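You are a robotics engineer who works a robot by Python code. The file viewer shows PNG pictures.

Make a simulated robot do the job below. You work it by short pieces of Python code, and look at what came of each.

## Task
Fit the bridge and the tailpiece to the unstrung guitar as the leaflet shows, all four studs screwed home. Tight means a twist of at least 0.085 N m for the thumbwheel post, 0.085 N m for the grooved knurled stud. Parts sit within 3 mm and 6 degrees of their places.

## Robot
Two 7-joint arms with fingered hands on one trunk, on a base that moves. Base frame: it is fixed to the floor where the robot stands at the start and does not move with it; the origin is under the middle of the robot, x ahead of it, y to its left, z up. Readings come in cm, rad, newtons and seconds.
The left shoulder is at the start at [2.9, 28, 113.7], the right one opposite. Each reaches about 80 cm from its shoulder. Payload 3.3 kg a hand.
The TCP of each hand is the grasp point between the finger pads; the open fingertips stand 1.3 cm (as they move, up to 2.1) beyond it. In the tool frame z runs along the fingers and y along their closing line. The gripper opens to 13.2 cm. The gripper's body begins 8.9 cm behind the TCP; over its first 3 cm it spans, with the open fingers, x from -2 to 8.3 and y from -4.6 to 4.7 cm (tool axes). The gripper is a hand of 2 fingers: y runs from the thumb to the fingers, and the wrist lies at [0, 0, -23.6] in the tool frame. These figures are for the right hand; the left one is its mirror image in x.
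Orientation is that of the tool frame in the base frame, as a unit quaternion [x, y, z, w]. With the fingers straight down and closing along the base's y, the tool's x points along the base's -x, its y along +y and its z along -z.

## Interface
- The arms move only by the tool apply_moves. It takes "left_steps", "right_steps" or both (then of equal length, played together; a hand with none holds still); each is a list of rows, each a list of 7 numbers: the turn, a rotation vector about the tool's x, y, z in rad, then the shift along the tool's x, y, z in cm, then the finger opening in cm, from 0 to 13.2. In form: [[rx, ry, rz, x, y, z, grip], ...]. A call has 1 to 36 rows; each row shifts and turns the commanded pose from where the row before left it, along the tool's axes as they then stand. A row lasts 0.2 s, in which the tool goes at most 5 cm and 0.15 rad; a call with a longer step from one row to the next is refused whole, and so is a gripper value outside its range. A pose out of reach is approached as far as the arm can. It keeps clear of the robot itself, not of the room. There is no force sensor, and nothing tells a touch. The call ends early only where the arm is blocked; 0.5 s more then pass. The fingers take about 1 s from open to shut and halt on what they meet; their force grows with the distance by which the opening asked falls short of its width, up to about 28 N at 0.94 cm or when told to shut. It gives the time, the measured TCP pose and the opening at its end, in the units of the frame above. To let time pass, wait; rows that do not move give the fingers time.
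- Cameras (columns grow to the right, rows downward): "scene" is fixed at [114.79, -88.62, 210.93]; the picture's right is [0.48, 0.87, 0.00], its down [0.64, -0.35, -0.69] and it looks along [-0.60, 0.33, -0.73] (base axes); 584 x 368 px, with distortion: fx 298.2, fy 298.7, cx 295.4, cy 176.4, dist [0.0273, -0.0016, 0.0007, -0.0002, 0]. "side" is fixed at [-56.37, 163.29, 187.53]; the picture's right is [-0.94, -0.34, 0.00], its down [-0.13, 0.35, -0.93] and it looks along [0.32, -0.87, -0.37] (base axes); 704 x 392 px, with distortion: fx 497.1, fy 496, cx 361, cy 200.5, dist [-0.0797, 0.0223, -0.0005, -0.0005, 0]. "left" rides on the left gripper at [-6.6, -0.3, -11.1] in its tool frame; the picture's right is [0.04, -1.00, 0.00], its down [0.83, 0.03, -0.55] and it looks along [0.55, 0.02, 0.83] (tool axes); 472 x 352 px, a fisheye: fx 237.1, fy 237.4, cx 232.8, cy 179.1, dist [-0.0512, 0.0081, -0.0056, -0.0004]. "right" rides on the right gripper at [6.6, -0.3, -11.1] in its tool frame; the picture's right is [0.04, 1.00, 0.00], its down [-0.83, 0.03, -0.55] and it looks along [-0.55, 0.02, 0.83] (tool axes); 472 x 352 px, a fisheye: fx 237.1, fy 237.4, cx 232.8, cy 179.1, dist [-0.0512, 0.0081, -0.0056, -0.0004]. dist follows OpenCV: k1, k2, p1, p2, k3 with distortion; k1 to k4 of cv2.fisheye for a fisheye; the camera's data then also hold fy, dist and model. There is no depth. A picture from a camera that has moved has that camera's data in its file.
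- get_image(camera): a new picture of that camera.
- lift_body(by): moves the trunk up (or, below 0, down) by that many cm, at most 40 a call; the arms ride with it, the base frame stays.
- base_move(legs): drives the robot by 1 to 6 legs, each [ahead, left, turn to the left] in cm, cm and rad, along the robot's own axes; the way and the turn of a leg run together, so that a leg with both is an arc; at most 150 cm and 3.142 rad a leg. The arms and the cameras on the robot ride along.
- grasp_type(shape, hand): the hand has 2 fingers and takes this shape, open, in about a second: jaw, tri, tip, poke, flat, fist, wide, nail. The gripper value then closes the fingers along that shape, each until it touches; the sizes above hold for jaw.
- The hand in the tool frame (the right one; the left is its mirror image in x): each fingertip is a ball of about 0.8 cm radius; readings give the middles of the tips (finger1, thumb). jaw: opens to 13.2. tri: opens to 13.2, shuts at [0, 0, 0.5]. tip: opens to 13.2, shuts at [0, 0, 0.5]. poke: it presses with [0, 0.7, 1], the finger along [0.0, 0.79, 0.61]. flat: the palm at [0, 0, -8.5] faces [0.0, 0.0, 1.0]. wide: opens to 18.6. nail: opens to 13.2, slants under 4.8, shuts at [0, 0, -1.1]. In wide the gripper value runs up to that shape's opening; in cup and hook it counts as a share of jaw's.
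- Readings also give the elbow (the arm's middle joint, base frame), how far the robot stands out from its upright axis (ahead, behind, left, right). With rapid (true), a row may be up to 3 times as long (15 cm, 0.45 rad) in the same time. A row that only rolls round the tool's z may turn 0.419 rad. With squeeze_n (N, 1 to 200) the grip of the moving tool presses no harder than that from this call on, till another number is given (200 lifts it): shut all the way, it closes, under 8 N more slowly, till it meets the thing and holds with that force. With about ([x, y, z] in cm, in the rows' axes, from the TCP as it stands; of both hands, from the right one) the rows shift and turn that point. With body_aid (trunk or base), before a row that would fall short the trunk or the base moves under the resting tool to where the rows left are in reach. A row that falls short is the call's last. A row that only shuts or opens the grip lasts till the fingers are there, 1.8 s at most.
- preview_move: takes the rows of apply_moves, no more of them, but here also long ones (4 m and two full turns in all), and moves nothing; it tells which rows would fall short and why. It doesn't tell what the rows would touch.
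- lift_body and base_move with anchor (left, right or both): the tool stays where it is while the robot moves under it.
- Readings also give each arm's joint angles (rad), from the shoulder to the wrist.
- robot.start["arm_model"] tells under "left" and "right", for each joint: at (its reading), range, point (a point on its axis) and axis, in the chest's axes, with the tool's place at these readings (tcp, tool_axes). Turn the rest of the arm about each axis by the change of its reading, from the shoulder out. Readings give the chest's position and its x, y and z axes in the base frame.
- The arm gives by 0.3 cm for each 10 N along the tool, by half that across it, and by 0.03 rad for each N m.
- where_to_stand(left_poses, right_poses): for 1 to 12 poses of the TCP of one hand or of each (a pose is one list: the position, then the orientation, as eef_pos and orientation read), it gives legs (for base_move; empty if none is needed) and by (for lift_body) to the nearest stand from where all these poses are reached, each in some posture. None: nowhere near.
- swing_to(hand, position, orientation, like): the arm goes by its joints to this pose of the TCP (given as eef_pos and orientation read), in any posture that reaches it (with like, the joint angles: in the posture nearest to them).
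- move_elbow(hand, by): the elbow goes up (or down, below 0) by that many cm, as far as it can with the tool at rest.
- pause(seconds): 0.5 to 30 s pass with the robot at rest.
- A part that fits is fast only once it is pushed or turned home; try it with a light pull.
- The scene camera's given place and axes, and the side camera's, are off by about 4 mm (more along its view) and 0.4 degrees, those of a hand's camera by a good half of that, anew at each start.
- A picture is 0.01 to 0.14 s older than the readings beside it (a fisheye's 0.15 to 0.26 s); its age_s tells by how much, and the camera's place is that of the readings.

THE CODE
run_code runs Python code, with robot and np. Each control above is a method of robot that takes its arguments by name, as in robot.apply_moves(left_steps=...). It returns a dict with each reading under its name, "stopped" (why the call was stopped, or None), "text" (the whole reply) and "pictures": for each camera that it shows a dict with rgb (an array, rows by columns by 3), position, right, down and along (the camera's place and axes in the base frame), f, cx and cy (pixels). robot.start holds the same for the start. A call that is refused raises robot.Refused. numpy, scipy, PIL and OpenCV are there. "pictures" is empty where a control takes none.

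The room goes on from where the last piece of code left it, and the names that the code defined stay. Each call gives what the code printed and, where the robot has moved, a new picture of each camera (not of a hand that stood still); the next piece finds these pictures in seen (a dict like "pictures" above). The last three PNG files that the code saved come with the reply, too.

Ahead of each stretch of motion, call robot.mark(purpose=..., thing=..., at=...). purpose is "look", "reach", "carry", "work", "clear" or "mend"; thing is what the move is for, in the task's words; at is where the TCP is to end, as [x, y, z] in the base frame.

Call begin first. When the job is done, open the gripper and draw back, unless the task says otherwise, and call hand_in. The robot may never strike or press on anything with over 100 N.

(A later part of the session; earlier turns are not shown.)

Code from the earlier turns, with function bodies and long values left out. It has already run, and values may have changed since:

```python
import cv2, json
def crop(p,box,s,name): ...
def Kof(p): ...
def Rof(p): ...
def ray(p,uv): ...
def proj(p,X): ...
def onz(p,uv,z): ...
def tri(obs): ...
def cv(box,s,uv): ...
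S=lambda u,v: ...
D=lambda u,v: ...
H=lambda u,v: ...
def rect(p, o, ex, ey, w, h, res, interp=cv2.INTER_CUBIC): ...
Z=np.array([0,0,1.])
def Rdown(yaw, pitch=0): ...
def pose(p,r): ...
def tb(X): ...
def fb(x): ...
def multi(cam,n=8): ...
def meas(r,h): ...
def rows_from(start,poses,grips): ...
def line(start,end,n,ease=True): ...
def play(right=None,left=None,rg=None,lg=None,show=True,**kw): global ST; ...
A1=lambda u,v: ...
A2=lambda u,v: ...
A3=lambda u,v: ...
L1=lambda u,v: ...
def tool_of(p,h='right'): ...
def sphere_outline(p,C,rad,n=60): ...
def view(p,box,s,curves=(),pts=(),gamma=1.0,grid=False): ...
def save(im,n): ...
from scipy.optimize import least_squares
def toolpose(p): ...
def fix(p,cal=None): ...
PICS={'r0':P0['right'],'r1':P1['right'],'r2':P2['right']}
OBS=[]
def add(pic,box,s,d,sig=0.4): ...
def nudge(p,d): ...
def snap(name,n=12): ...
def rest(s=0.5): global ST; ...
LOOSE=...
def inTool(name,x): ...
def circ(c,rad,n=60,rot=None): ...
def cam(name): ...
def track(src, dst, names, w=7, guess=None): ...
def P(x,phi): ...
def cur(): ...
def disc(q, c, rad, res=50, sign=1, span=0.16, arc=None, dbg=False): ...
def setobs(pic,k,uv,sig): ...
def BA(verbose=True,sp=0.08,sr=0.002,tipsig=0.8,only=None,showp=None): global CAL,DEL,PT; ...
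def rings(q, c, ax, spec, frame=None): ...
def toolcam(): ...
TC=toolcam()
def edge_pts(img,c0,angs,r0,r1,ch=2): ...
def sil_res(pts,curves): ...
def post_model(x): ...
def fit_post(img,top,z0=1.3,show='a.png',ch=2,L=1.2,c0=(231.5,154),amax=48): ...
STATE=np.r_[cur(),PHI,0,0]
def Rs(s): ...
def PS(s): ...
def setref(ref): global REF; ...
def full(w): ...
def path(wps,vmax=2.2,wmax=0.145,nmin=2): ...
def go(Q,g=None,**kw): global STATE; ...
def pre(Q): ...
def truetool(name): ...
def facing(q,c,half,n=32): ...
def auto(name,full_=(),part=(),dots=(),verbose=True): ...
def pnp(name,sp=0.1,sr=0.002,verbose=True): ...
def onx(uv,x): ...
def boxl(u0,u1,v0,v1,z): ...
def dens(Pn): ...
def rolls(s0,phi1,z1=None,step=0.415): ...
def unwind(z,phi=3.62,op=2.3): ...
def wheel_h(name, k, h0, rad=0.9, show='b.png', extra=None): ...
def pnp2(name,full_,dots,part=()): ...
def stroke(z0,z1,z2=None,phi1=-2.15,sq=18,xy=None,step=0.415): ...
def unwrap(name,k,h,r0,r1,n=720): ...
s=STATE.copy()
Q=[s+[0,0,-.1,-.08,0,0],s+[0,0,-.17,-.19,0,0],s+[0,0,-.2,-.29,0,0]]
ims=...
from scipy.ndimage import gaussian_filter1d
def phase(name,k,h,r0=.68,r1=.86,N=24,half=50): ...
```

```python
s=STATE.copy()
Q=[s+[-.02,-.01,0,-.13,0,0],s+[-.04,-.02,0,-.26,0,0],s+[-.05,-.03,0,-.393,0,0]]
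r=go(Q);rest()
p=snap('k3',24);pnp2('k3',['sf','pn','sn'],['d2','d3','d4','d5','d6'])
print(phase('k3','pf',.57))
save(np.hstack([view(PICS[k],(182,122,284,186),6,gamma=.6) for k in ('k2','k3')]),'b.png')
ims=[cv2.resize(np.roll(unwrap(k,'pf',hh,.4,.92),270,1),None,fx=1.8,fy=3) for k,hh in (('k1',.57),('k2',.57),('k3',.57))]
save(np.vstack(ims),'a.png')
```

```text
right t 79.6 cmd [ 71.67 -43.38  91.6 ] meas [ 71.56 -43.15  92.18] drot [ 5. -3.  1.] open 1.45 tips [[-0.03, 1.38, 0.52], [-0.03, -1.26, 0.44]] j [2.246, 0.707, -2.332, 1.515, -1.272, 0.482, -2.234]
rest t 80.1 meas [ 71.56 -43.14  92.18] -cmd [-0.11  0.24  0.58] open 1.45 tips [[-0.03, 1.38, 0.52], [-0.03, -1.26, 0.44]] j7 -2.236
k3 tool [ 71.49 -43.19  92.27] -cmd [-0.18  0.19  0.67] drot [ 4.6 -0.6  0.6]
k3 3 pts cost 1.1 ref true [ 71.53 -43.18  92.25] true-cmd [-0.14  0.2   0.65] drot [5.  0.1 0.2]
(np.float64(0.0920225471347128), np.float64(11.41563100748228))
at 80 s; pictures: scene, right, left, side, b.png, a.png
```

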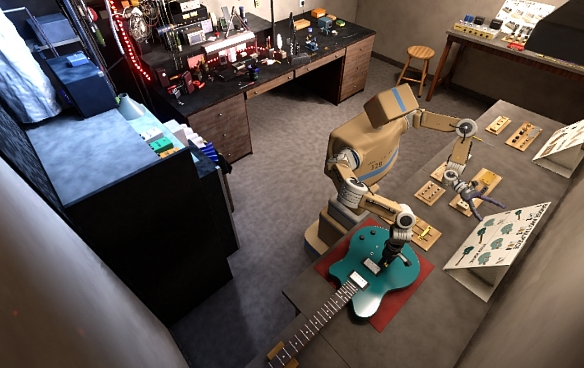

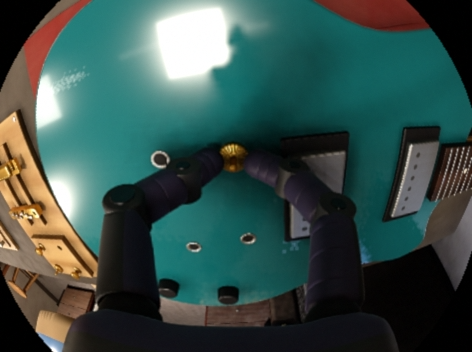

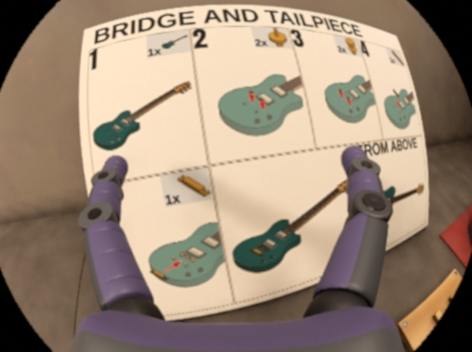

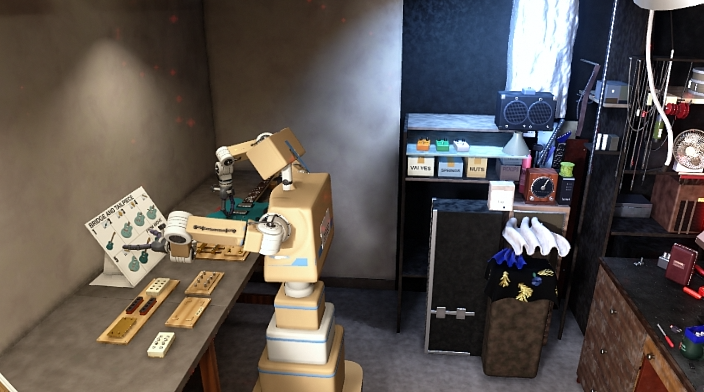

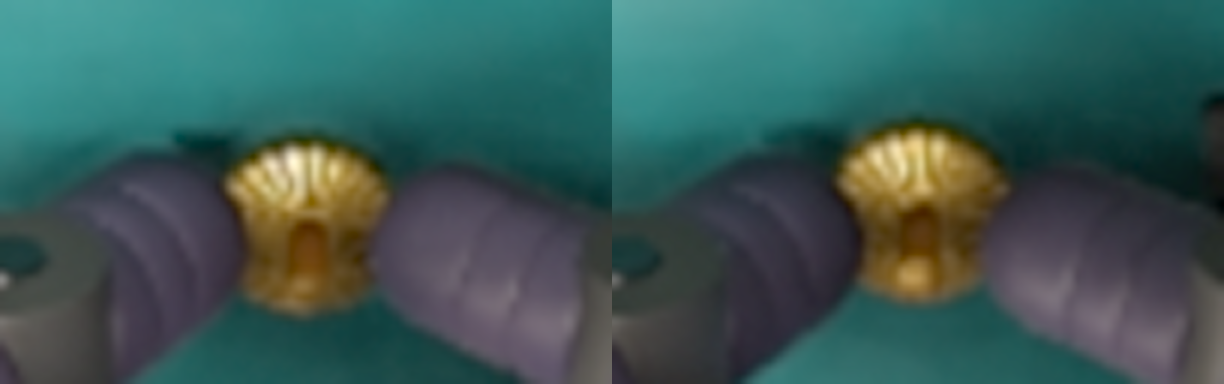

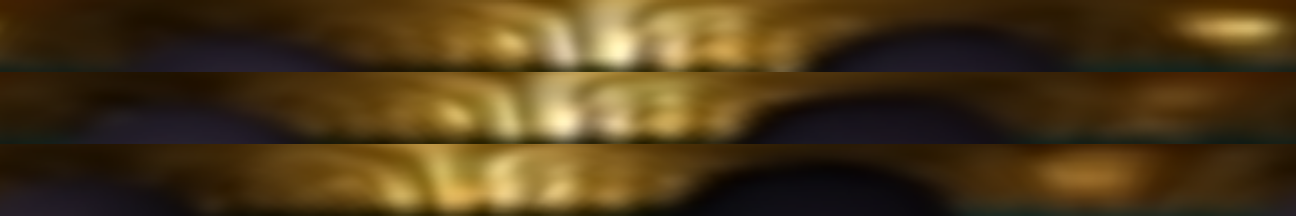

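```python
robot.mark(purpose="reach",thing="thumbwheel post",at=[float(a) for a in fb([55.45,-11.8,89.6])])
s=STATE.copy();s[2]=91.95
Q=[s,s]
Q0=STATE.copy();STATE[:]=s
Qp=path([(s[0],s[1],93.0,s[3]),(s[0]-0.3,s[1]+0.6,94.6,s[3]),(68,-36,96,2.98),(58,-16,94.5,3.12),(55.47,-11.82,91.4,np.pi)],vmax=3.5)
STATE[:]=Q0
Q=[s]+list(Qp);g=[2.3]*len(Q)
for i in range(8,len(Q)): g[i]=1.7
print(np.array(Q)[:,:4].round(2));pre(Q)
r=go(Q,g=g);rest()
p=snap('p1',16)
save(view(p,(100,0,400,240),4,gamma=.8),'a.png')
```

```text
[[ 71.67 -43.38  91.95   2.94]
 [ 71.67 -43.38  92.66   2.94]
 [ 71.5  -43.05  94.19   2.94]
 [ 70.53 -41.1   95.31   2.95]
 [ 69.09 -38.19  95.85   2.97]
 [ 67.6  -35.2   96.     2.99]
 [ 66.13 -32.19  95.95   3.01]
 [ 64.67 -29.16  95.84   3.03]
 [ 63.21 -26.14  95.67   3.05]
 [ 61.74 -23.14  95.43   3.07]
 [ 60.25 -20.19  95.12   3.09]
 [ 58.75 -17.35  94.73   3.11]
 [ 57.33 -14.85  94.04   3.13]
 [ 56.27 -13.1   92.63   3.14]
 [ 55.47 -11.82  91.4    3.14]]
15 every row is in reach
right fingertips at the last pose, as now bent (base frame): [[56.8, 0.3, 91.1], [56.2, 3.0, 91.2]]
right t 83.6 cmd [ 55.47 -11.82  91.4 ] meas [ 55.13 -11.64  91.7 ] drot [ 1. -6. -1.] open 1.73 tips [[-0.01, 1.66, 0.52], [0.0, -1.71, 0.45]] j [2.206, 0.079, -1.82, 2.138, -1.084, 0.382, -1.054]
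rest t 84.1 meas [ 55.15 -11.61  91.7 ] -cmd [-0.32  0.21  0.3 ] open 1.73 tips [[-0.01, 1.66, 0.52], [0.0, -1.71, 0.45]] j7 -1.056
p1 tool [ 55.3  -11.57  91.69] -cmd [-0.17  0.25  0.29] drot [ 2.4 -3.7 -4.1]
at 84 s; pictures: scene, right, left, side, a.png
```

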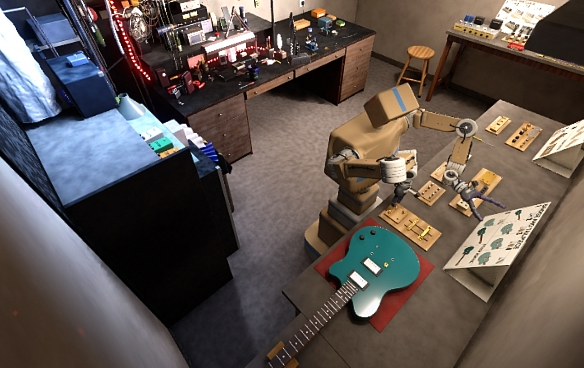

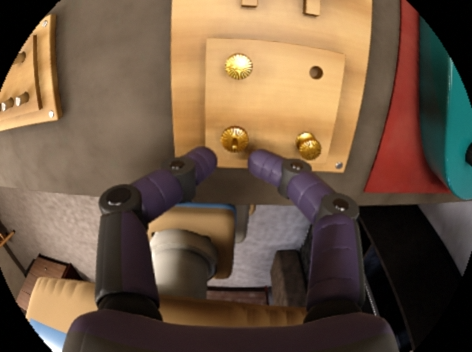

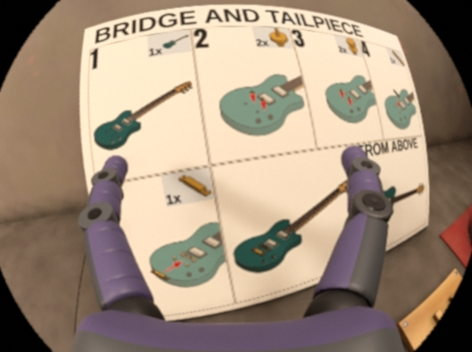

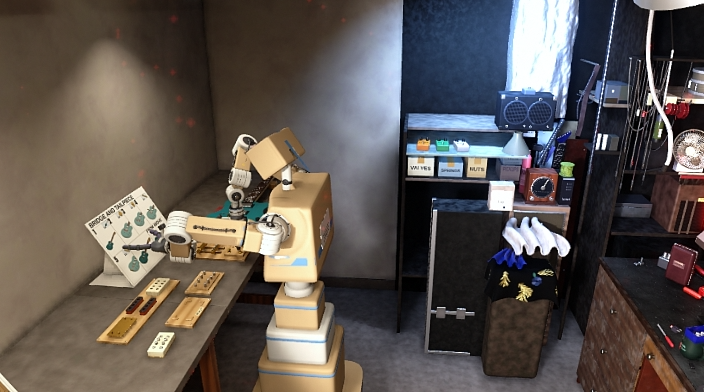

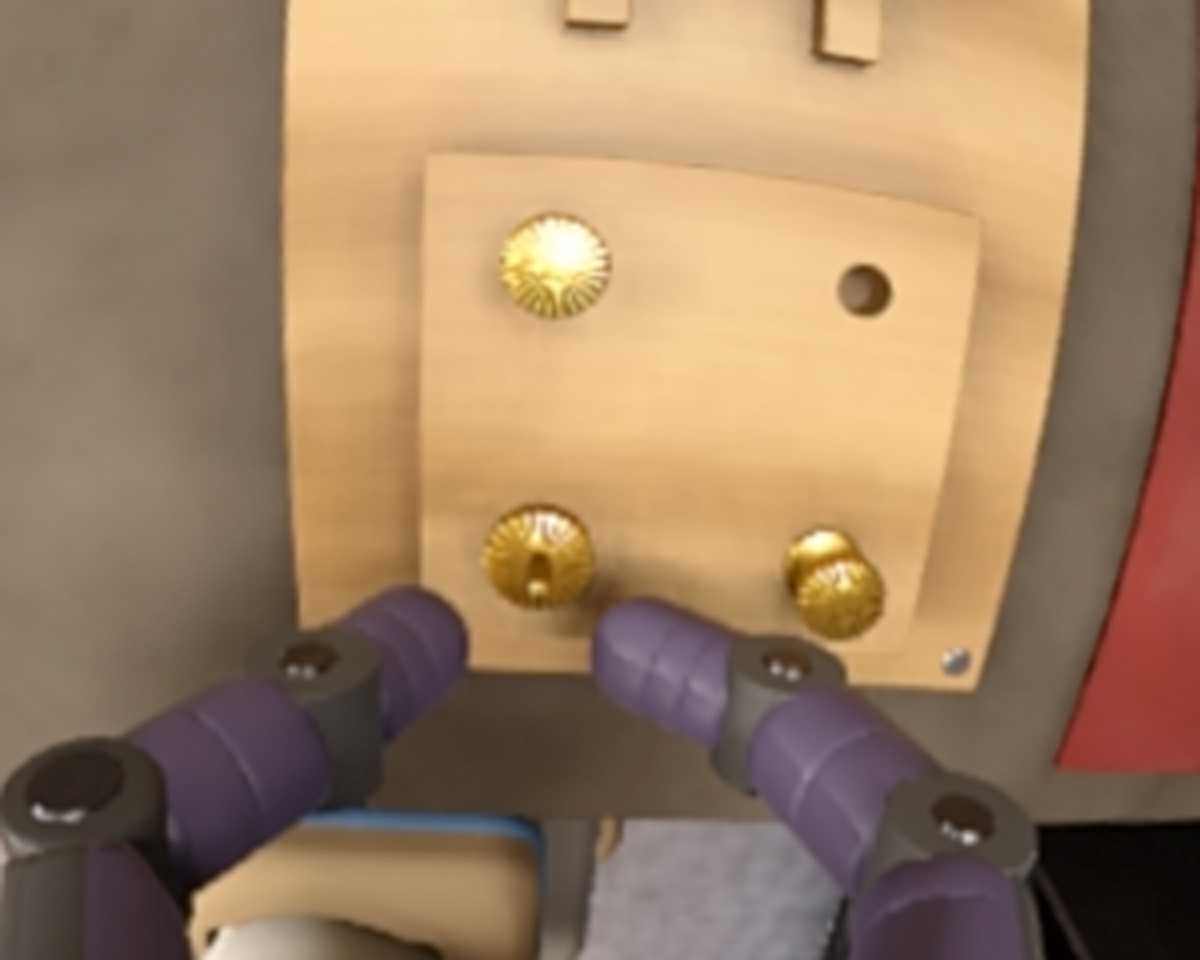

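```python
add('p1',(100,0),4,{'blk_fl':(427,154),'blk_fr':(982,217),'stud_fl':(555,265),'post_nl':(539,558),'stud_nr':(842,600),'scr_nr':(956,661),'tray_nr':(977,690),'blk_nr':(906,651)},0.35)
for k in ('u1','u2','u3','u4','u5','k1','k2','k3','i1','i2'):
    LOOSE[k]=np.array([.1,.1,.1,.002,.002,.003])
ALLP=dict(PICS)
def BAsub(drop,**kw):
    global PICS,OBS,DEL
    keepP,keepO,keepD=PICS,OBS,dict(DEL)
    PICS={k:v for k,v in keepP.items() if k not in drop};OBS=[o for o in keepO if o[0] not in drop]
    try: BA(**kw)
    finally:
        PICS,OBS=keepP,keepO;keepD.update(DEL);DEL=keepD
DROP=['u2','u4','u5','k1','k2','i1','i2']
BAsub(DROP,only=['pf','pn','sf','sn','post_nl','stud_fl','stud_nr','blk_fr','blk_fl','blk_nr'],showp=['p1','r5','c1','h1'])
print(inTool('p1',PT['post_nl']));t,r_=truetool('p1');print('true-cmd',tb(t)-STATE[:3])
q=cam('p1');c=fb(PT['post_nl'])
save(np.hstack([view(q,(204,110,264,170),10,rings(q,c,Z,[(0,.9),(-.45,.9),(0,.2),(1.2,.2)]),gamma=.8),view(q,(204,110,264,170),10,gamma=.8)]),'b.png')
```

```text
cost 57.7 cal [-0.112, 0.026, 0.009] [-0.33 -1.41  0.16] sd [0.03 0.03 0.05] [1.42 1.69 1.68]
r5 d [0.08 0.02 0.07] [ 0.05  0.84 -0.6 ] rms 0.24 max 0.72
c1 d [ 0.04 -0.07 -0.08] [-0.99 -0.26 -0.43] rms 0.19 max 0.63
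h1 d [0.08 0.05 0.03] [0.16 0.27 0.23] rms 0.22 max 0.55
p1 d [-0.02 -0.   -0.02] [ 0.67 -0.23  0.41] rms 0.29 max 0.87
tips [-0.06 -0.    0.07 -0.01  0.24  0.59 -0.95 -0.17]
blk_fl [62.05 -9.74 88.04] [0.05 0.05 0.13]
blk_fr [ 62.1  -18.69  87.96] [0.04 0.03 0.07]
blk_nr [ 53.77 -18.68  87.97] [0.04 0.04 0.08]
pf [ 71.57 -43.21  90.92] [0.04 0.04 0.07]
pn [ 64.18 -43.18  90.91] [0.04 0.03 0.06]
post_nl [ 55.44 -11.69  88.41] [0.04 0.04 0.08]
sf [ 71.97 -38.73  90.94] [0.03 0.03 0.06]
sn [ 63.79 -38.7   90.93] [0.03 0.03 0.06]
stud_fl [ 60.41 -11.72  89.38] [0.04 0.04 0.08]
stud_nr [ 55.42 -16.69  89.33] [0.04 0.04 0.07]
[0.15 0.14 3.27]
true-cmd [-0.19  0.25  0.28]
at 84 s; pictures: b.png
```

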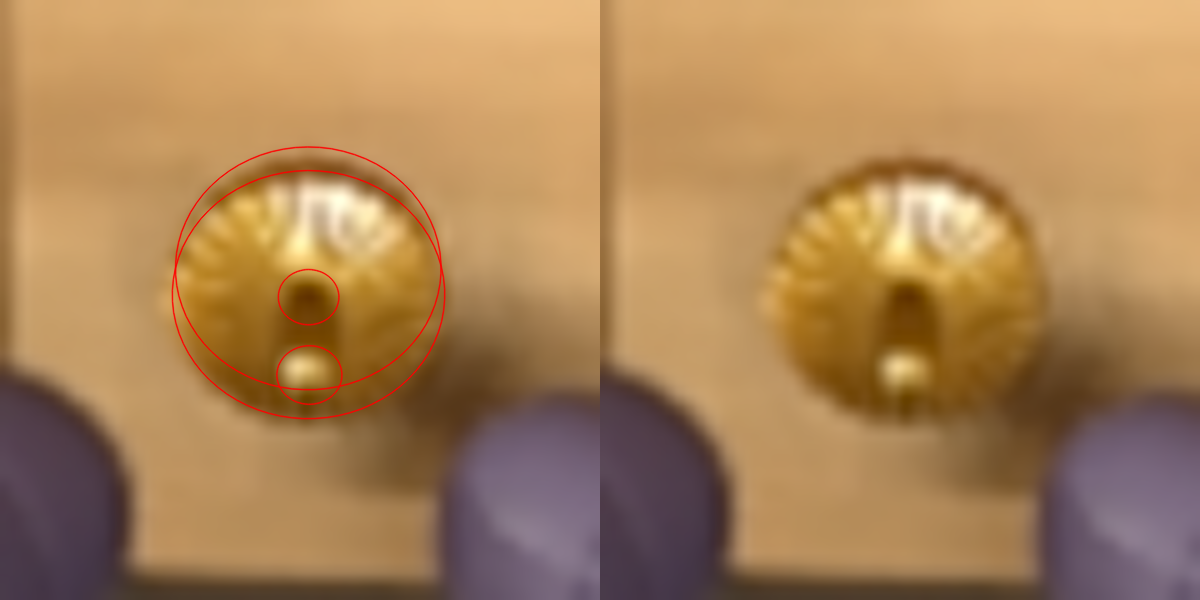

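```python
tg=(55.64,-11.94,89.48)
Q=list(path([(tg[0],tg[1],90.4),tg],vmax=0.9))
n=len(Q);Q+=[Q[-1]]*4
r=go(Q,g=[1.7]*(n-1)+[1.35,1.0,0.7,0.35,0.0],squeeze_n=10);rest()
p=snap('p2',16)
save(np.hstack([view(PICS[k],(195,125,270,200),8,gamma=.7) for k in ('g1','p2')]),'a.png')
```

```text
right t 86.9 cmd [ 55.64 -11.94  89.48] meas [ 55.33 -11.78  89.69] drot [ 1. -6. -1.] open 0.81 tips [[0.04, 0.97, 0.41], [0.0, -0.85, 0.33]] j [2.159, 0.065, -1.855, 2.135, -1.077, 0.325, -1.063]
rest t 87.4 meas [ 55.33 -11.78  89.69] -cmd [-0.31  0.16  0.21] open 0.81 tips [[0.04, 0.97, 0.41], [0.0, -0.85, 0.33]] j7 -1.063
p2 tool [ 55.45 -11.77  89.82] -cmd [-0.19  0.17  0.34] drot [-0.3 -4.2 -1.9]
at 87 s; pictures: scene, right, side, a.png
```

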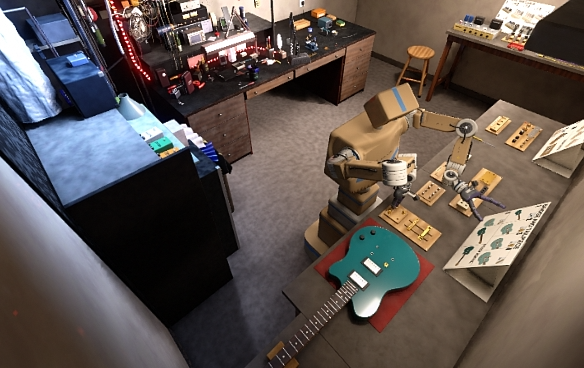

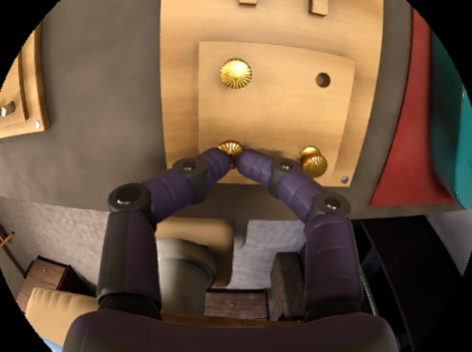

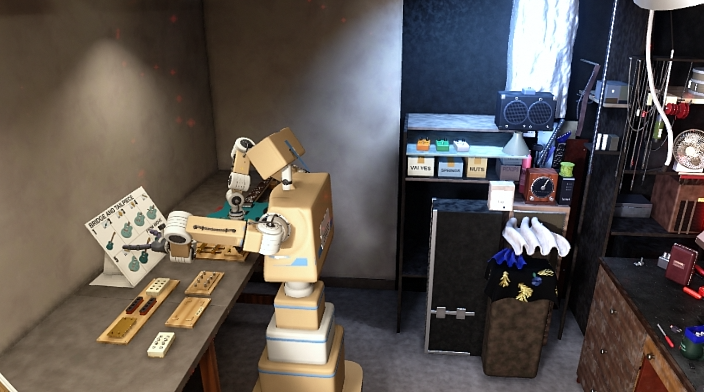

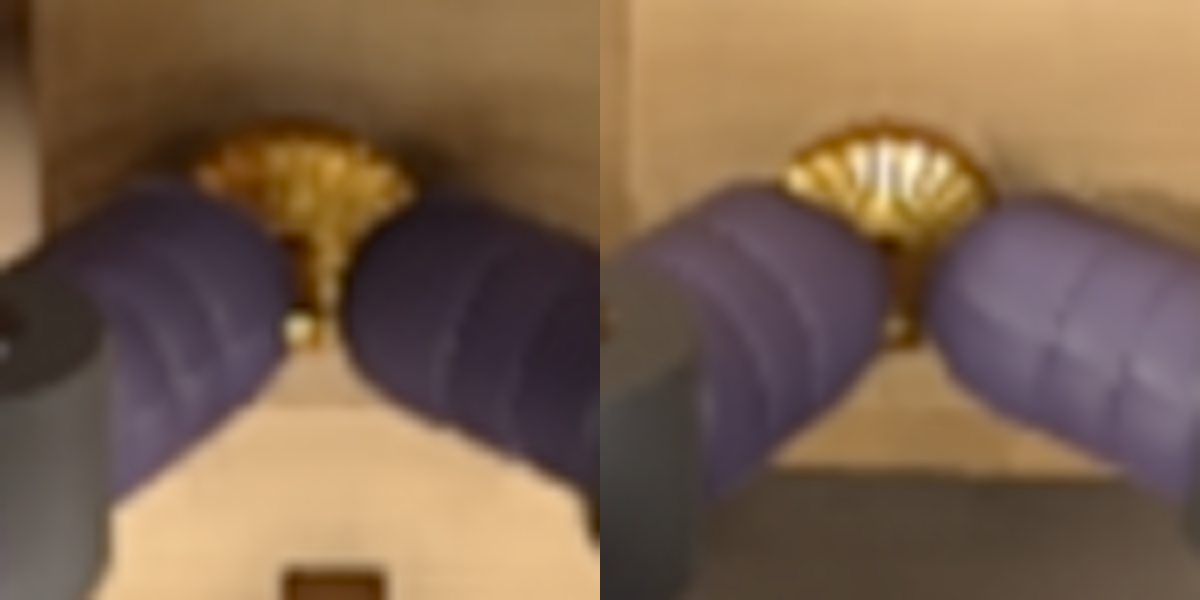

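```python
robot.mark(purpose="carry",thing="thumbwheel post",at=[float(a) for a in fb([64.2,-43.2,93.2])])
setref([-0.06,-0.085,1.25]);s=STATE.copy();print(s)
Q=path([(s[0],s[1],s[2]+1.0,s[3],0,0),(s[0],s[1],s[2]+2.0,s[3],0,0),(s[0]+0.6,s[1]-2,93.3,s[3]+.02,-.01,0),(58.5,-22,95.0,3.25,-.03,0),(63.3,-40,94.9,3.47,-.085,0),(64.33,-43.32,94.3,3.5,-.094,0)],vmax=3.2)
print(Q.round(2))
r=go(Q);rest()
p=snap('h2',30)
save(view(p,(100,20,400,260),4,gamma=.8),'a.png')
save(np.hstack([view(PICS[k],(212,132,254,176),14,gamma=.6) for k in ('h1','h2')]),'b.png')
```

```text
[ 55.58 -11.86  88.23   3.14   0.     0.  ]
[[ 55.58 -11.86  88.98   3.14   0.     0.  ]
 [ 55.58 -11.86  89.94   3.14   0.     0.  ]
 [ 55.88 -12.86  92.28   3.15  -0.01   0.  ]
 [ 56.61 -15.32  93.91   3.18  -0.01   0.  ]
 [ 57.46 -18.28  94.65   3.21  -0.02   0.  ]
 [ 58.31 -21.31  94.99   3.24  -0.03   0.  ]
 [ 59.15 -24.38  95.     3.28  -0.04   0.  ]
 [ 59.95 -27.45  94.99   3.32  -0.05   0.  ]
 [ 60.74 -30.52  94.98   3.36  -0.06   0.  ]
 [ 61.53 -33.57  94.97   3.4   -0.07   0.  ]
 [ 62.32 -36.54  94.94   3.43  -0.07   0.  ]
 [ 63.09 -39.29  94.91   3.46  -0.08   0.  ]
 [ 63.78 -41.59  94.7    3.49  -0.09   0.  ]
 [ 64.33 -43.32  94.3    3.5   -0.09   0.  ]]
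right t 90.7 cmd [ 64.37 -43.27  95.55] meas [ 63.96 -43.29  95.71] drot [ 2. -0. -3.] open 0.75 tips [[-0.05, 0.74, 0.35], [-0.06, -0.85, 0.36]] j [2.487, 0.857, -2.299, 1.974, -1.405, 0.401, -2.552]
rest t 91.2 meas [ 63.99 -43.27  95.69] -cmd [-0.39 -0.    0.14] open 0.74 tips [[0.0, 0.8, 0.26], [-0.06, -0.85, 0.36]] j7 -2.548
h2 tool [ 64.25 -43.3   95.73] -cmd [-0.12 -0.03  0.18] drot [-0.9 -2.5 -2.9]
at 91 s; pictures: scene, right, side, a.png, b.png
```

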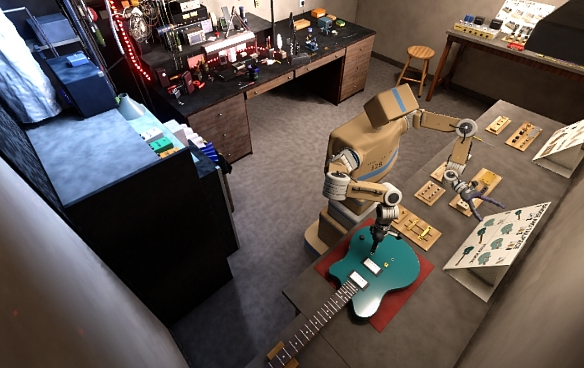

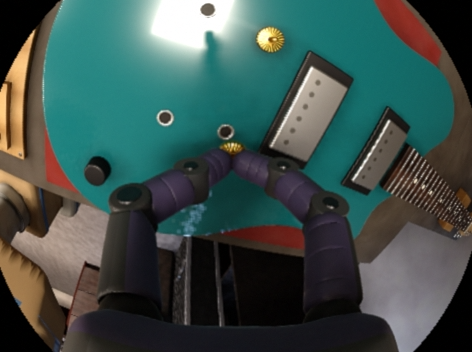

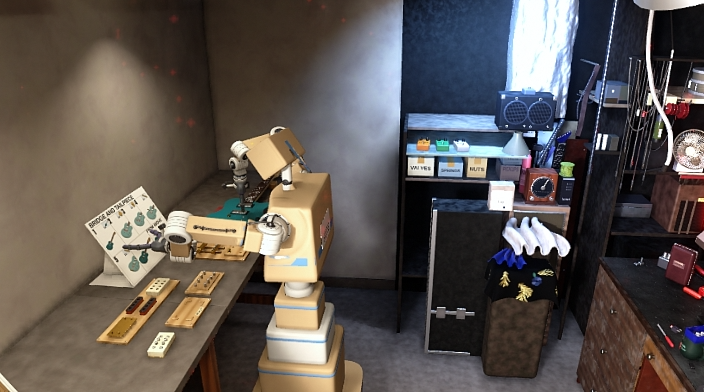

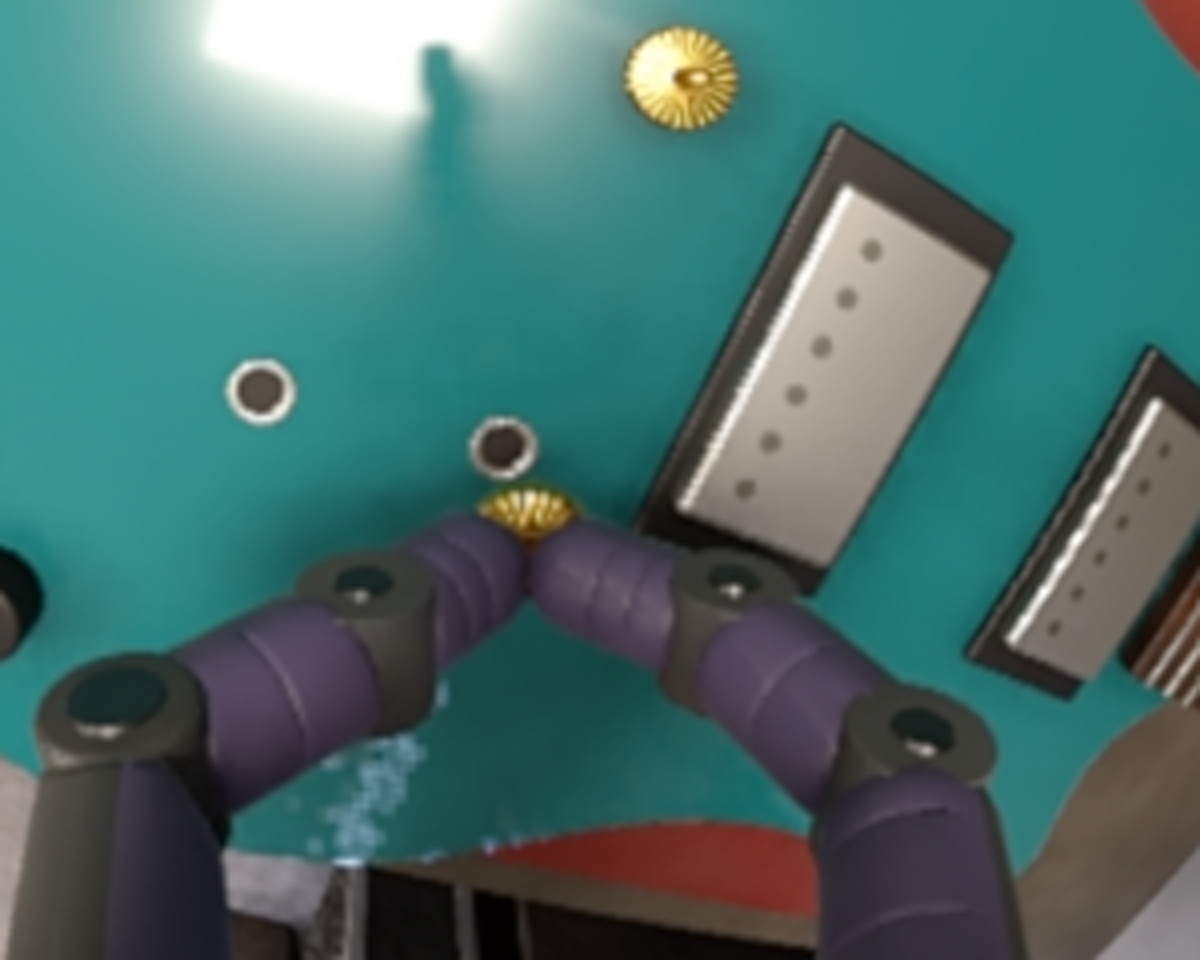

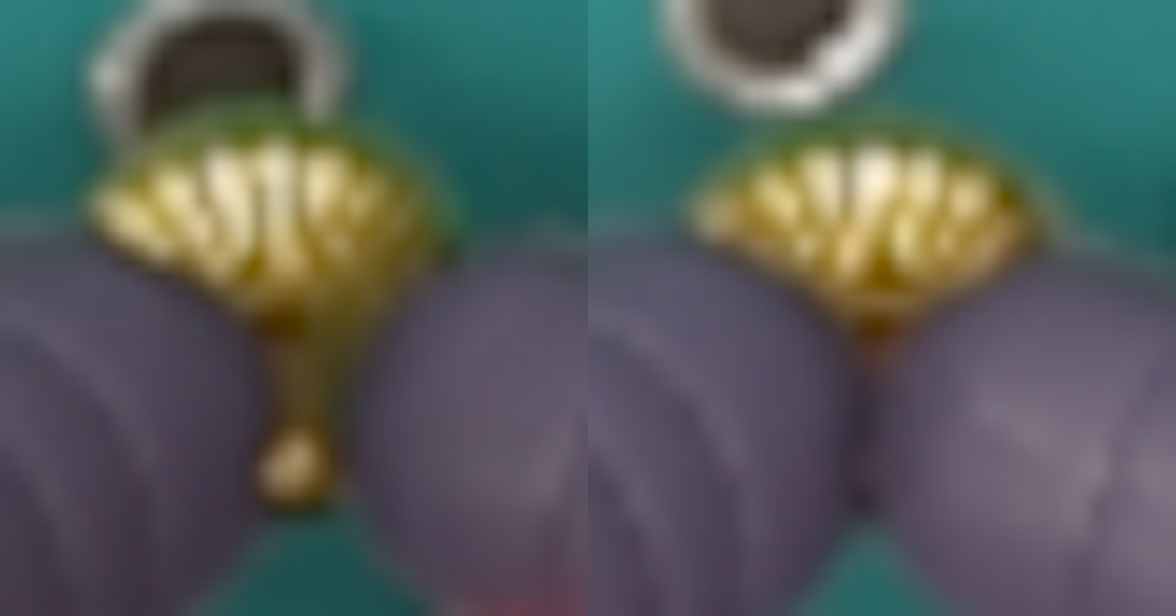

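```python
auto('h2',['sf','sn','pn'],[],['d1','d2','d3','d4','d5','d6'],verbose=False)
pnp('h2')
def fit_wheel(img,z0,show='b.png',c0=(232.5,154),amax=50,rad=.9,th=.36,r0=12,r1=19,ch=(-1,0,1.)):
    e1=edge_pts(img,c0,np.radians(np.linspace(-amax,amax,25)),r0,r1,ch)
    ax=np.array([0,0,-1.])
    f=lambda x:sil_res(e1,rings(TC,np.array([x[0],x[1],z0]),ax,[(-.04,rad),(-th,rad)]))
    s=least_squares(f,[0,0],x_scale=.1,loss='soft_l1',f_scale=.3,jac=lambda x:np.array([(f(x+d)-f(x-d))/.01 for d in np.eye(2)*.005]).T)
    c=np.r_[s.x,z0];print('wheel',c.round(3).tolist(),'rms',np.sqrt((s.fun**2).mean()).round(2))
    im={'rgb':img}
    return c,view(im,(212,132,254,176),14,rings(TC,c,ax,[(-.04,rad),(-th,rad)]),list(e1),gamma=.6)
c1_,a=fit_wheel(PICS['c1']['rgb'],1.25,ch=2);c2_,b=fit_wheel(PICS['h2']['rgb'],1.25,ch=(-1,0,1.));c3_,b2=fit_wheel(PICS['c1']['rgb'],1.25)
save(np.hstack([b2,b]),'b.png')
print(inTool('h2',PT['pn']))
```

```text
h2 9 pts cost 3.4 ref true [ 64.12 -43.29  94.56] true-cmd [-0.21  0.03  0.26] drot [-0.6 -2.4 -2.5]
wheel [-0.035, -0.089, 1.25] rms 0.33
wheel [-0.157, -0.018, 1.25] rms 0.37
wheel [-0.089, -0.042, 1.25] rms 0.79
[ 0.02 -0.51  4.88]
at 91 s; pictures: b.png
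```

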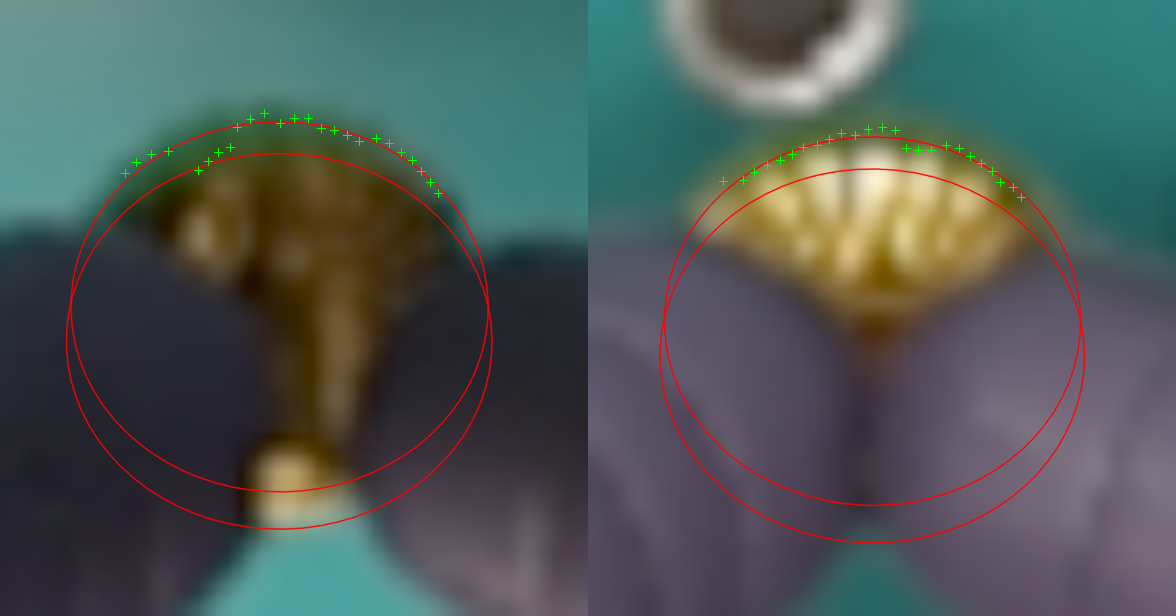

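```python
setref([-0.07,-0.01,1.25])
Q=path([(64.36,-43.25,92.45,3.78,0,0)],vmax=0.8)
r=go(Q);rest()
p=snap('h3',16);pnp2('h3',['sf','sn'],['d1','d2','d3','d4','d5','d6']);print(PT['pn'])
save(np.hstack([view(PICS[k],(212,132,254,176),14,gamma=.6) for k in ('h2','h3')]),'b.png')
```

```text
right t 92.3 cmd [ 64.42 -43.22  93.7 ] meas [ 64.15 -43.32  93.87] drot [ 3. -5.  1.] open 0.72 tips [[-0.02, 0.82, 0.35], [-0.06, -0.85, 0.36]] j [2.461, 0.895, -2.354, 1.922, -1.328, 0.429, -2.901]
rest t 92.8 meas [ 64.15 -43.3   93.89] -cmd [-0.28 -0.08  0.19] open 0.72 tips [[-0.02, 0.82, 0.35], [-0.06, -0.85, 0.36]] j7 -2.899
h3 tool [ 64.27 -43.15  94.08] -cmd [-0.15  0.07  0.38] drot [ 3.2 -6.3 -0.4]
h3 7 pts cost 2.0 ref true [ 64.15 -43.14  92.76] true-cmd [-0.21  0.11  0.31] drot [ 2.8 -6.2  0.7]
[ 64.18 -43.18  90.91]
at 93 s; pictures: scene, right, side, b.png
```

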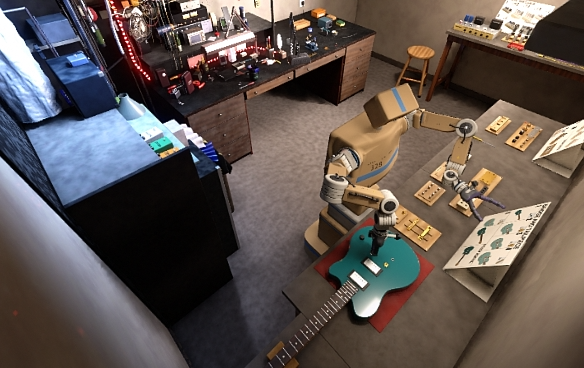

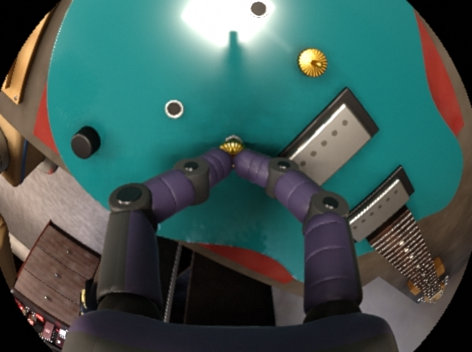

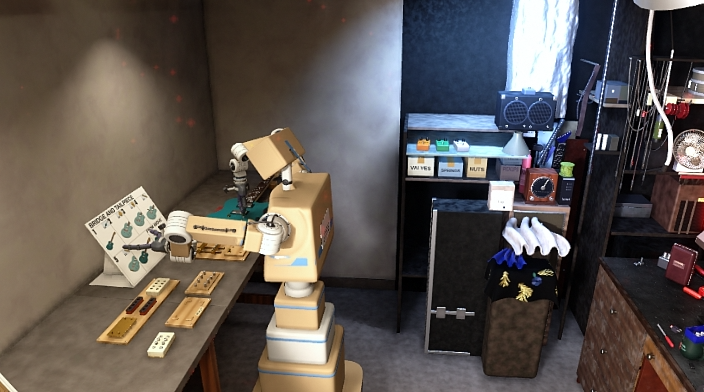

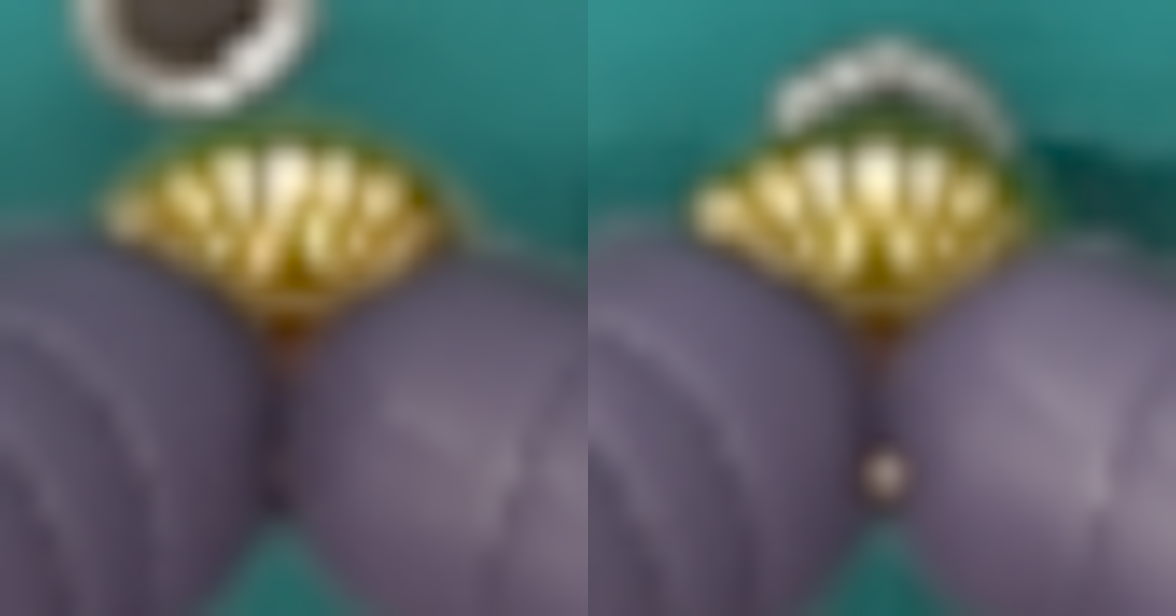

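```python
Q=path([(64.38,-43.29,92.0),(64.38,-43.29,91.42)],vmax=0.4)
r=go(Q);rest()
p=snap('i4',16);pnp2('i4',['sf','sn'],['d1','d2','d3','d4','d5','d6']);print(PT['pn'])
save(np.hstack([view(PICS[k],(212,132,254,176),14,gamma=.6) for k in ('h3','i4')]),'b.png')
```

```text
right t 93.8 cmd [ 64.44 -43.26  92.67] meas [ 64.16 -43.24  93.19] drot [ 1. -4.  1.] open 0.76 tips [[0.01, 0.76, 0.31], [-0.06, -0.85, 0.36]] j [2.44, 0.902, -2.354, 1.927, -1.314, 0.407, -2.892]
rest t 94.3 meas [ 64.16 -43.24  93.19] -cmd [-0.28  0.02  0.52] open 0.76 tips [[0.01, 0.76, 0.31], [-0.06, -0.85, 0.36]] j7 -2.892
i4 tool [ 64.19 -43.09  93.16] -cmd [-0.25  0.17  0.49] drot [ 2.  -4.3  0.3]
i4 6 pts cost 1.4 ref true [ 64.17 -43.19  91.95] true-cmd [-0.21  0.1   0.53] drot [ 1.7 -4.1 -1.6]
[ 64.18 -43.18  90.91]
at 94 s; pictures: scene, right, side, b.png
```

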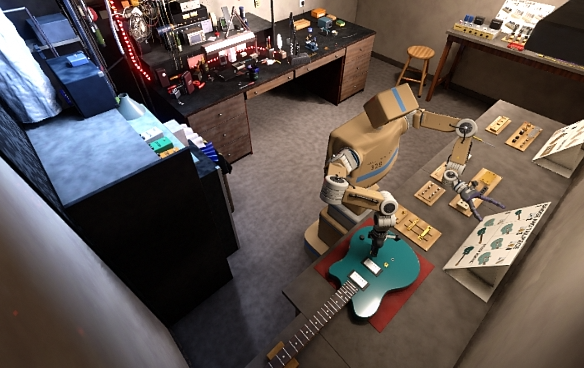

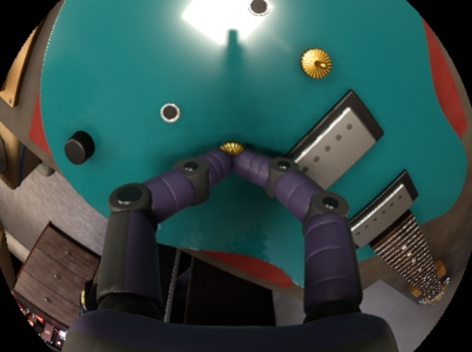

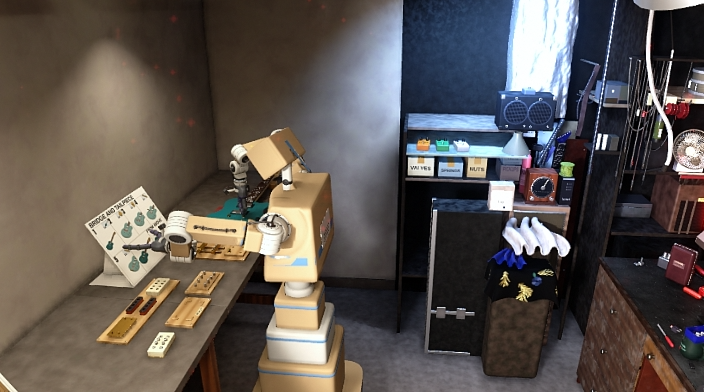

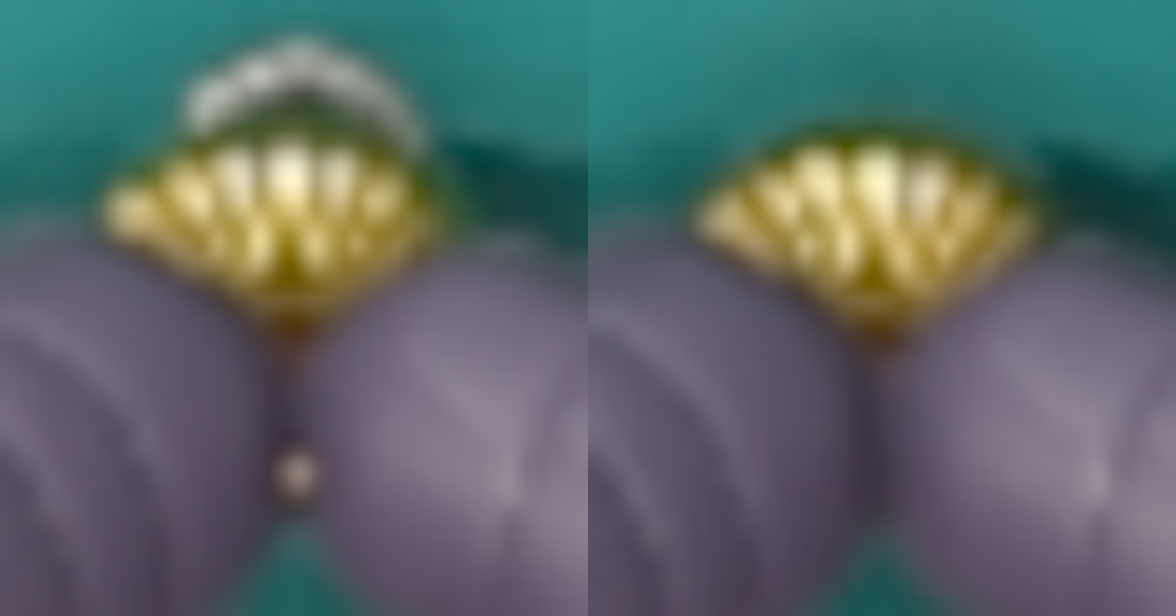

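```python
robot.mark(purpose="work",thing="thumbwheel post",at=[float(a) for a in fb([64.2,-43.2,92.2])])
s=STATE.copy()
Q=[s+[0,0,0,-.12,0,0],s+[0,0,0,-.35,0,0]]
Q+=rolls(Q[-1],s[3]-5.7,s[2]-0.04,step=0.36)
r=go(Q)
setref([0,0,0]);s=STATE.copy()
AX=np.array([64.39,-43.28])
Q=[s.copy(),np.r_[AX,s[2],s[3]+0.14,0,0]]
Q+=rolls(Q[-1],3.76,92.08)
r=go(Q,g=2.3);rest()
p=snap('v1',16);pnp2('v1',['sf','sn'],['d1','d2','d3','d4','d5','d6']);h=wheel_h('v1','pn',.92);print(phase('v1','pn',h))
save(view(p,(182,122,284,186),8,gamma=.6),'b.png')
```

```text
right t 98.2 cmd [ 64.41 -43.23  92.63] meas [ 64.24 -43.08  92.97] drot [-4. -5. -4.] open 0.78 tips [[-0.02, 0.64, 0.32], [0.01, -0.97, 0.21]] j [2.354, 0.935, -2.215, 1.915, -1.412, 0.374, 2.8]
right t 102.4 cmd [ 64.39 -43.28  92.08] meas [ 64.12 -43.18  92.39] drot [ 2.  0. -3.] open 2.2 tips [[-0.05, 1.94, 0.47], [-0.05, -1.97, 0.49]] j [2.449, 0.883, -2.414, 1.932, -1.258, 0.407, -2.857]
rest t 102.9 meas [ 64.14 -43.17  92.39] -cmd [-0.25  0.11  0.31] open 2.2 tips [[-0.05, 1.94, 0.47], [-0.05, -1.97, 0.49]] j7 -2.854
v1 tool [ 64.28 -43.24  92.3 ] -cmd [-0.11  0.04  0.22] drot [ 1.9  3.2 -8.9]
v1 5 pts cost 1.0 ref true [ 64.24 -43.14  92.36] true-cmd [-0.15  0.14  0.28] drot [ 1.9  3.3 -8.1]
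v1 top height 0.951 side offset [ 0.01 -0.01] r 0.894 rms 0.021
(np.float64(-0.050395711030292355), np.float64(18.03529508839892))
at 103 s; pictures: scene, right, side, b.png
```

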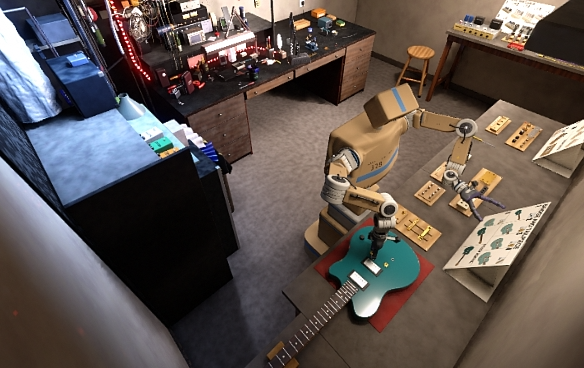

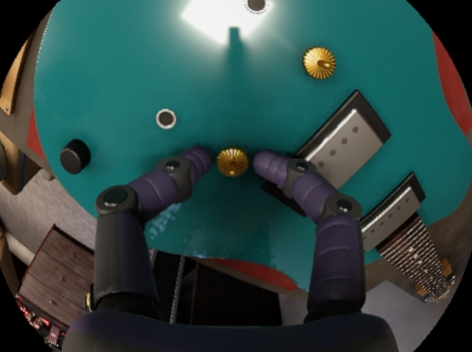

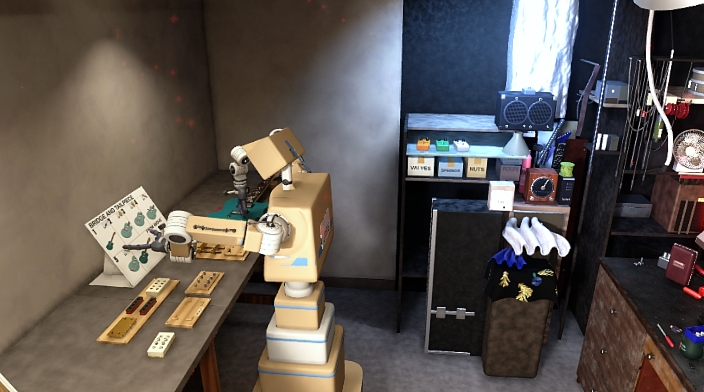

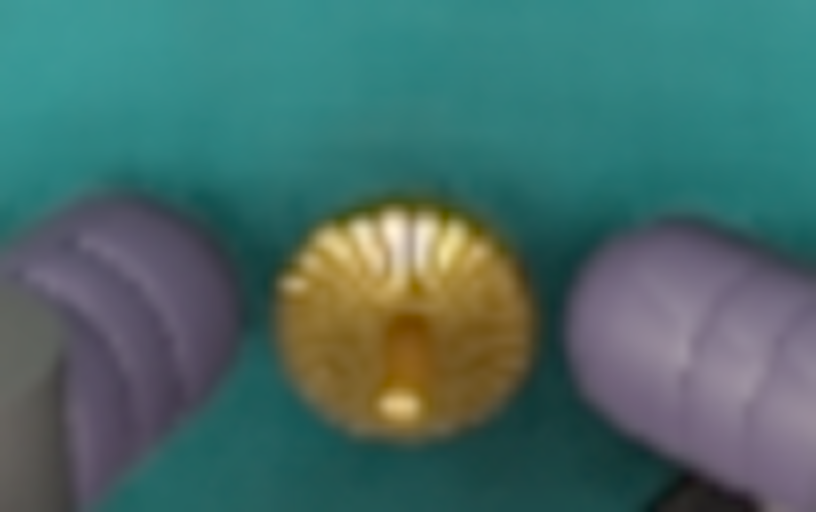

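```python
AX=np.array([64.36,-43.31])
for i in range(3):
    stroke(91.98-0.05*i,91.88-0.07*i,91.80-0.07*i,phi1=-2.0,sq=10,xy=AX)
    unwind(91.98,phi=3.76)
rest()
p=snap('v2',16);pnp2('v2',['sf','sn'],['d1','d2','d3','d4','d5','d6']);h=wheel_h('v2','pn',.63);print(phase('v2','pn',h))
save(view(p,(182,122,284,186),8,gamma=.6),'b.png')
```

```text
right t 106.7 cmd [ 64.36 -43.31  91.8 ] meas [ 64.17 -43.27  92.21] drot [ 2.  1. -3.] open 1.28 tips [[-0.02, 1.33, 0.5], [-0.02, -1.41, 0.51]] j [2.307, 0.951, -2.185, 1.908, -1.421, 0.351, 2.868]
right t 110.8 cmd [ 64.36 -43.31  91.98] meas [ 64.19 -43.21  92.26] drot [ 5. -3. -0.] open 2.25 tips [[0.0, 1.95, 0.5], [-0.01, -1.98, 0.5]] j [2.466, 0.878, -2.442, 1.939, -1.234, 0.408, -2.855]
right t 114.4 cmd [ 64.36 -43.31  91.73] meas [ 64.29 -43.15  92.12] drot [ 9. -5.  4.] open 1.57 tips [[0.06, 1.37, 0.36], [0.04, -1.43, 0.45]] j [2.334, 0.946, -2.225, 1.916, -1.388, 0.358, 2.869]
right t 118.4 cmd [ 64.36 -43.31  91.98] meas [ 64.18 -43.2   92.19] drot [ 2. -2. -3.] open 2.13 tips [[0.06, 1.76, 0.56], [0.04, -1.85, 0.5]] j [2.447, 0.89, -2.407, 1.936, -1.262, 0.4, -2.855]
right t 122.3 cmd [ 64.36 -43.31  91.66] meas [ 64.19 -43.26  92.11] drot [ 0.  0. -1.] open 1.51 tips [[-0.1, 1.37, 0.52], [-0.04, -1.4, 0.4]] j [2.325, 0.944, -2.21, 1.909, -1.405, 0.356, 2.869]
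right t 126.2 cmd [ 64.36 -43.31  91.98] meas [ 64.27 -43.24  92.25] drot [ 4.  1. -4.] open 2.4 tips [[0.02, 1.72, 0.42], [0.0, -1.96, 0.28]] j [2.468, 0.866, -2.461, 1.932, -1.218, 0.415, -2.85]
rest t 126.7 meas [ 64.24 -43.18  92.27] -cmd [-0.12  0.13  0.29] open 2.25 tips [[0.05, 1.71, 0.56], [0.04, -1.76, 0.43]] j7 -2.845
v2 tool [ 64.22 -43.09  92.21] -cmd [-0.14  0.22  0.23] drot [ 3.6  1.1 -8. ]
v2 5 pts cost 1.2 ref true [ 64.26 -43.13  92.24] true-cmd [-0.1   0.18  0.26] drot [ 3.3  1.2 -9.8]
v2 top height 0.663 side offset [ 0.01 -0.01] r 0.87 rms 0.037
(np.float64(0.11521134258978155), np.float64(16.750997201255874))
at 127 s; pictures: scene, left, side, b.png
```

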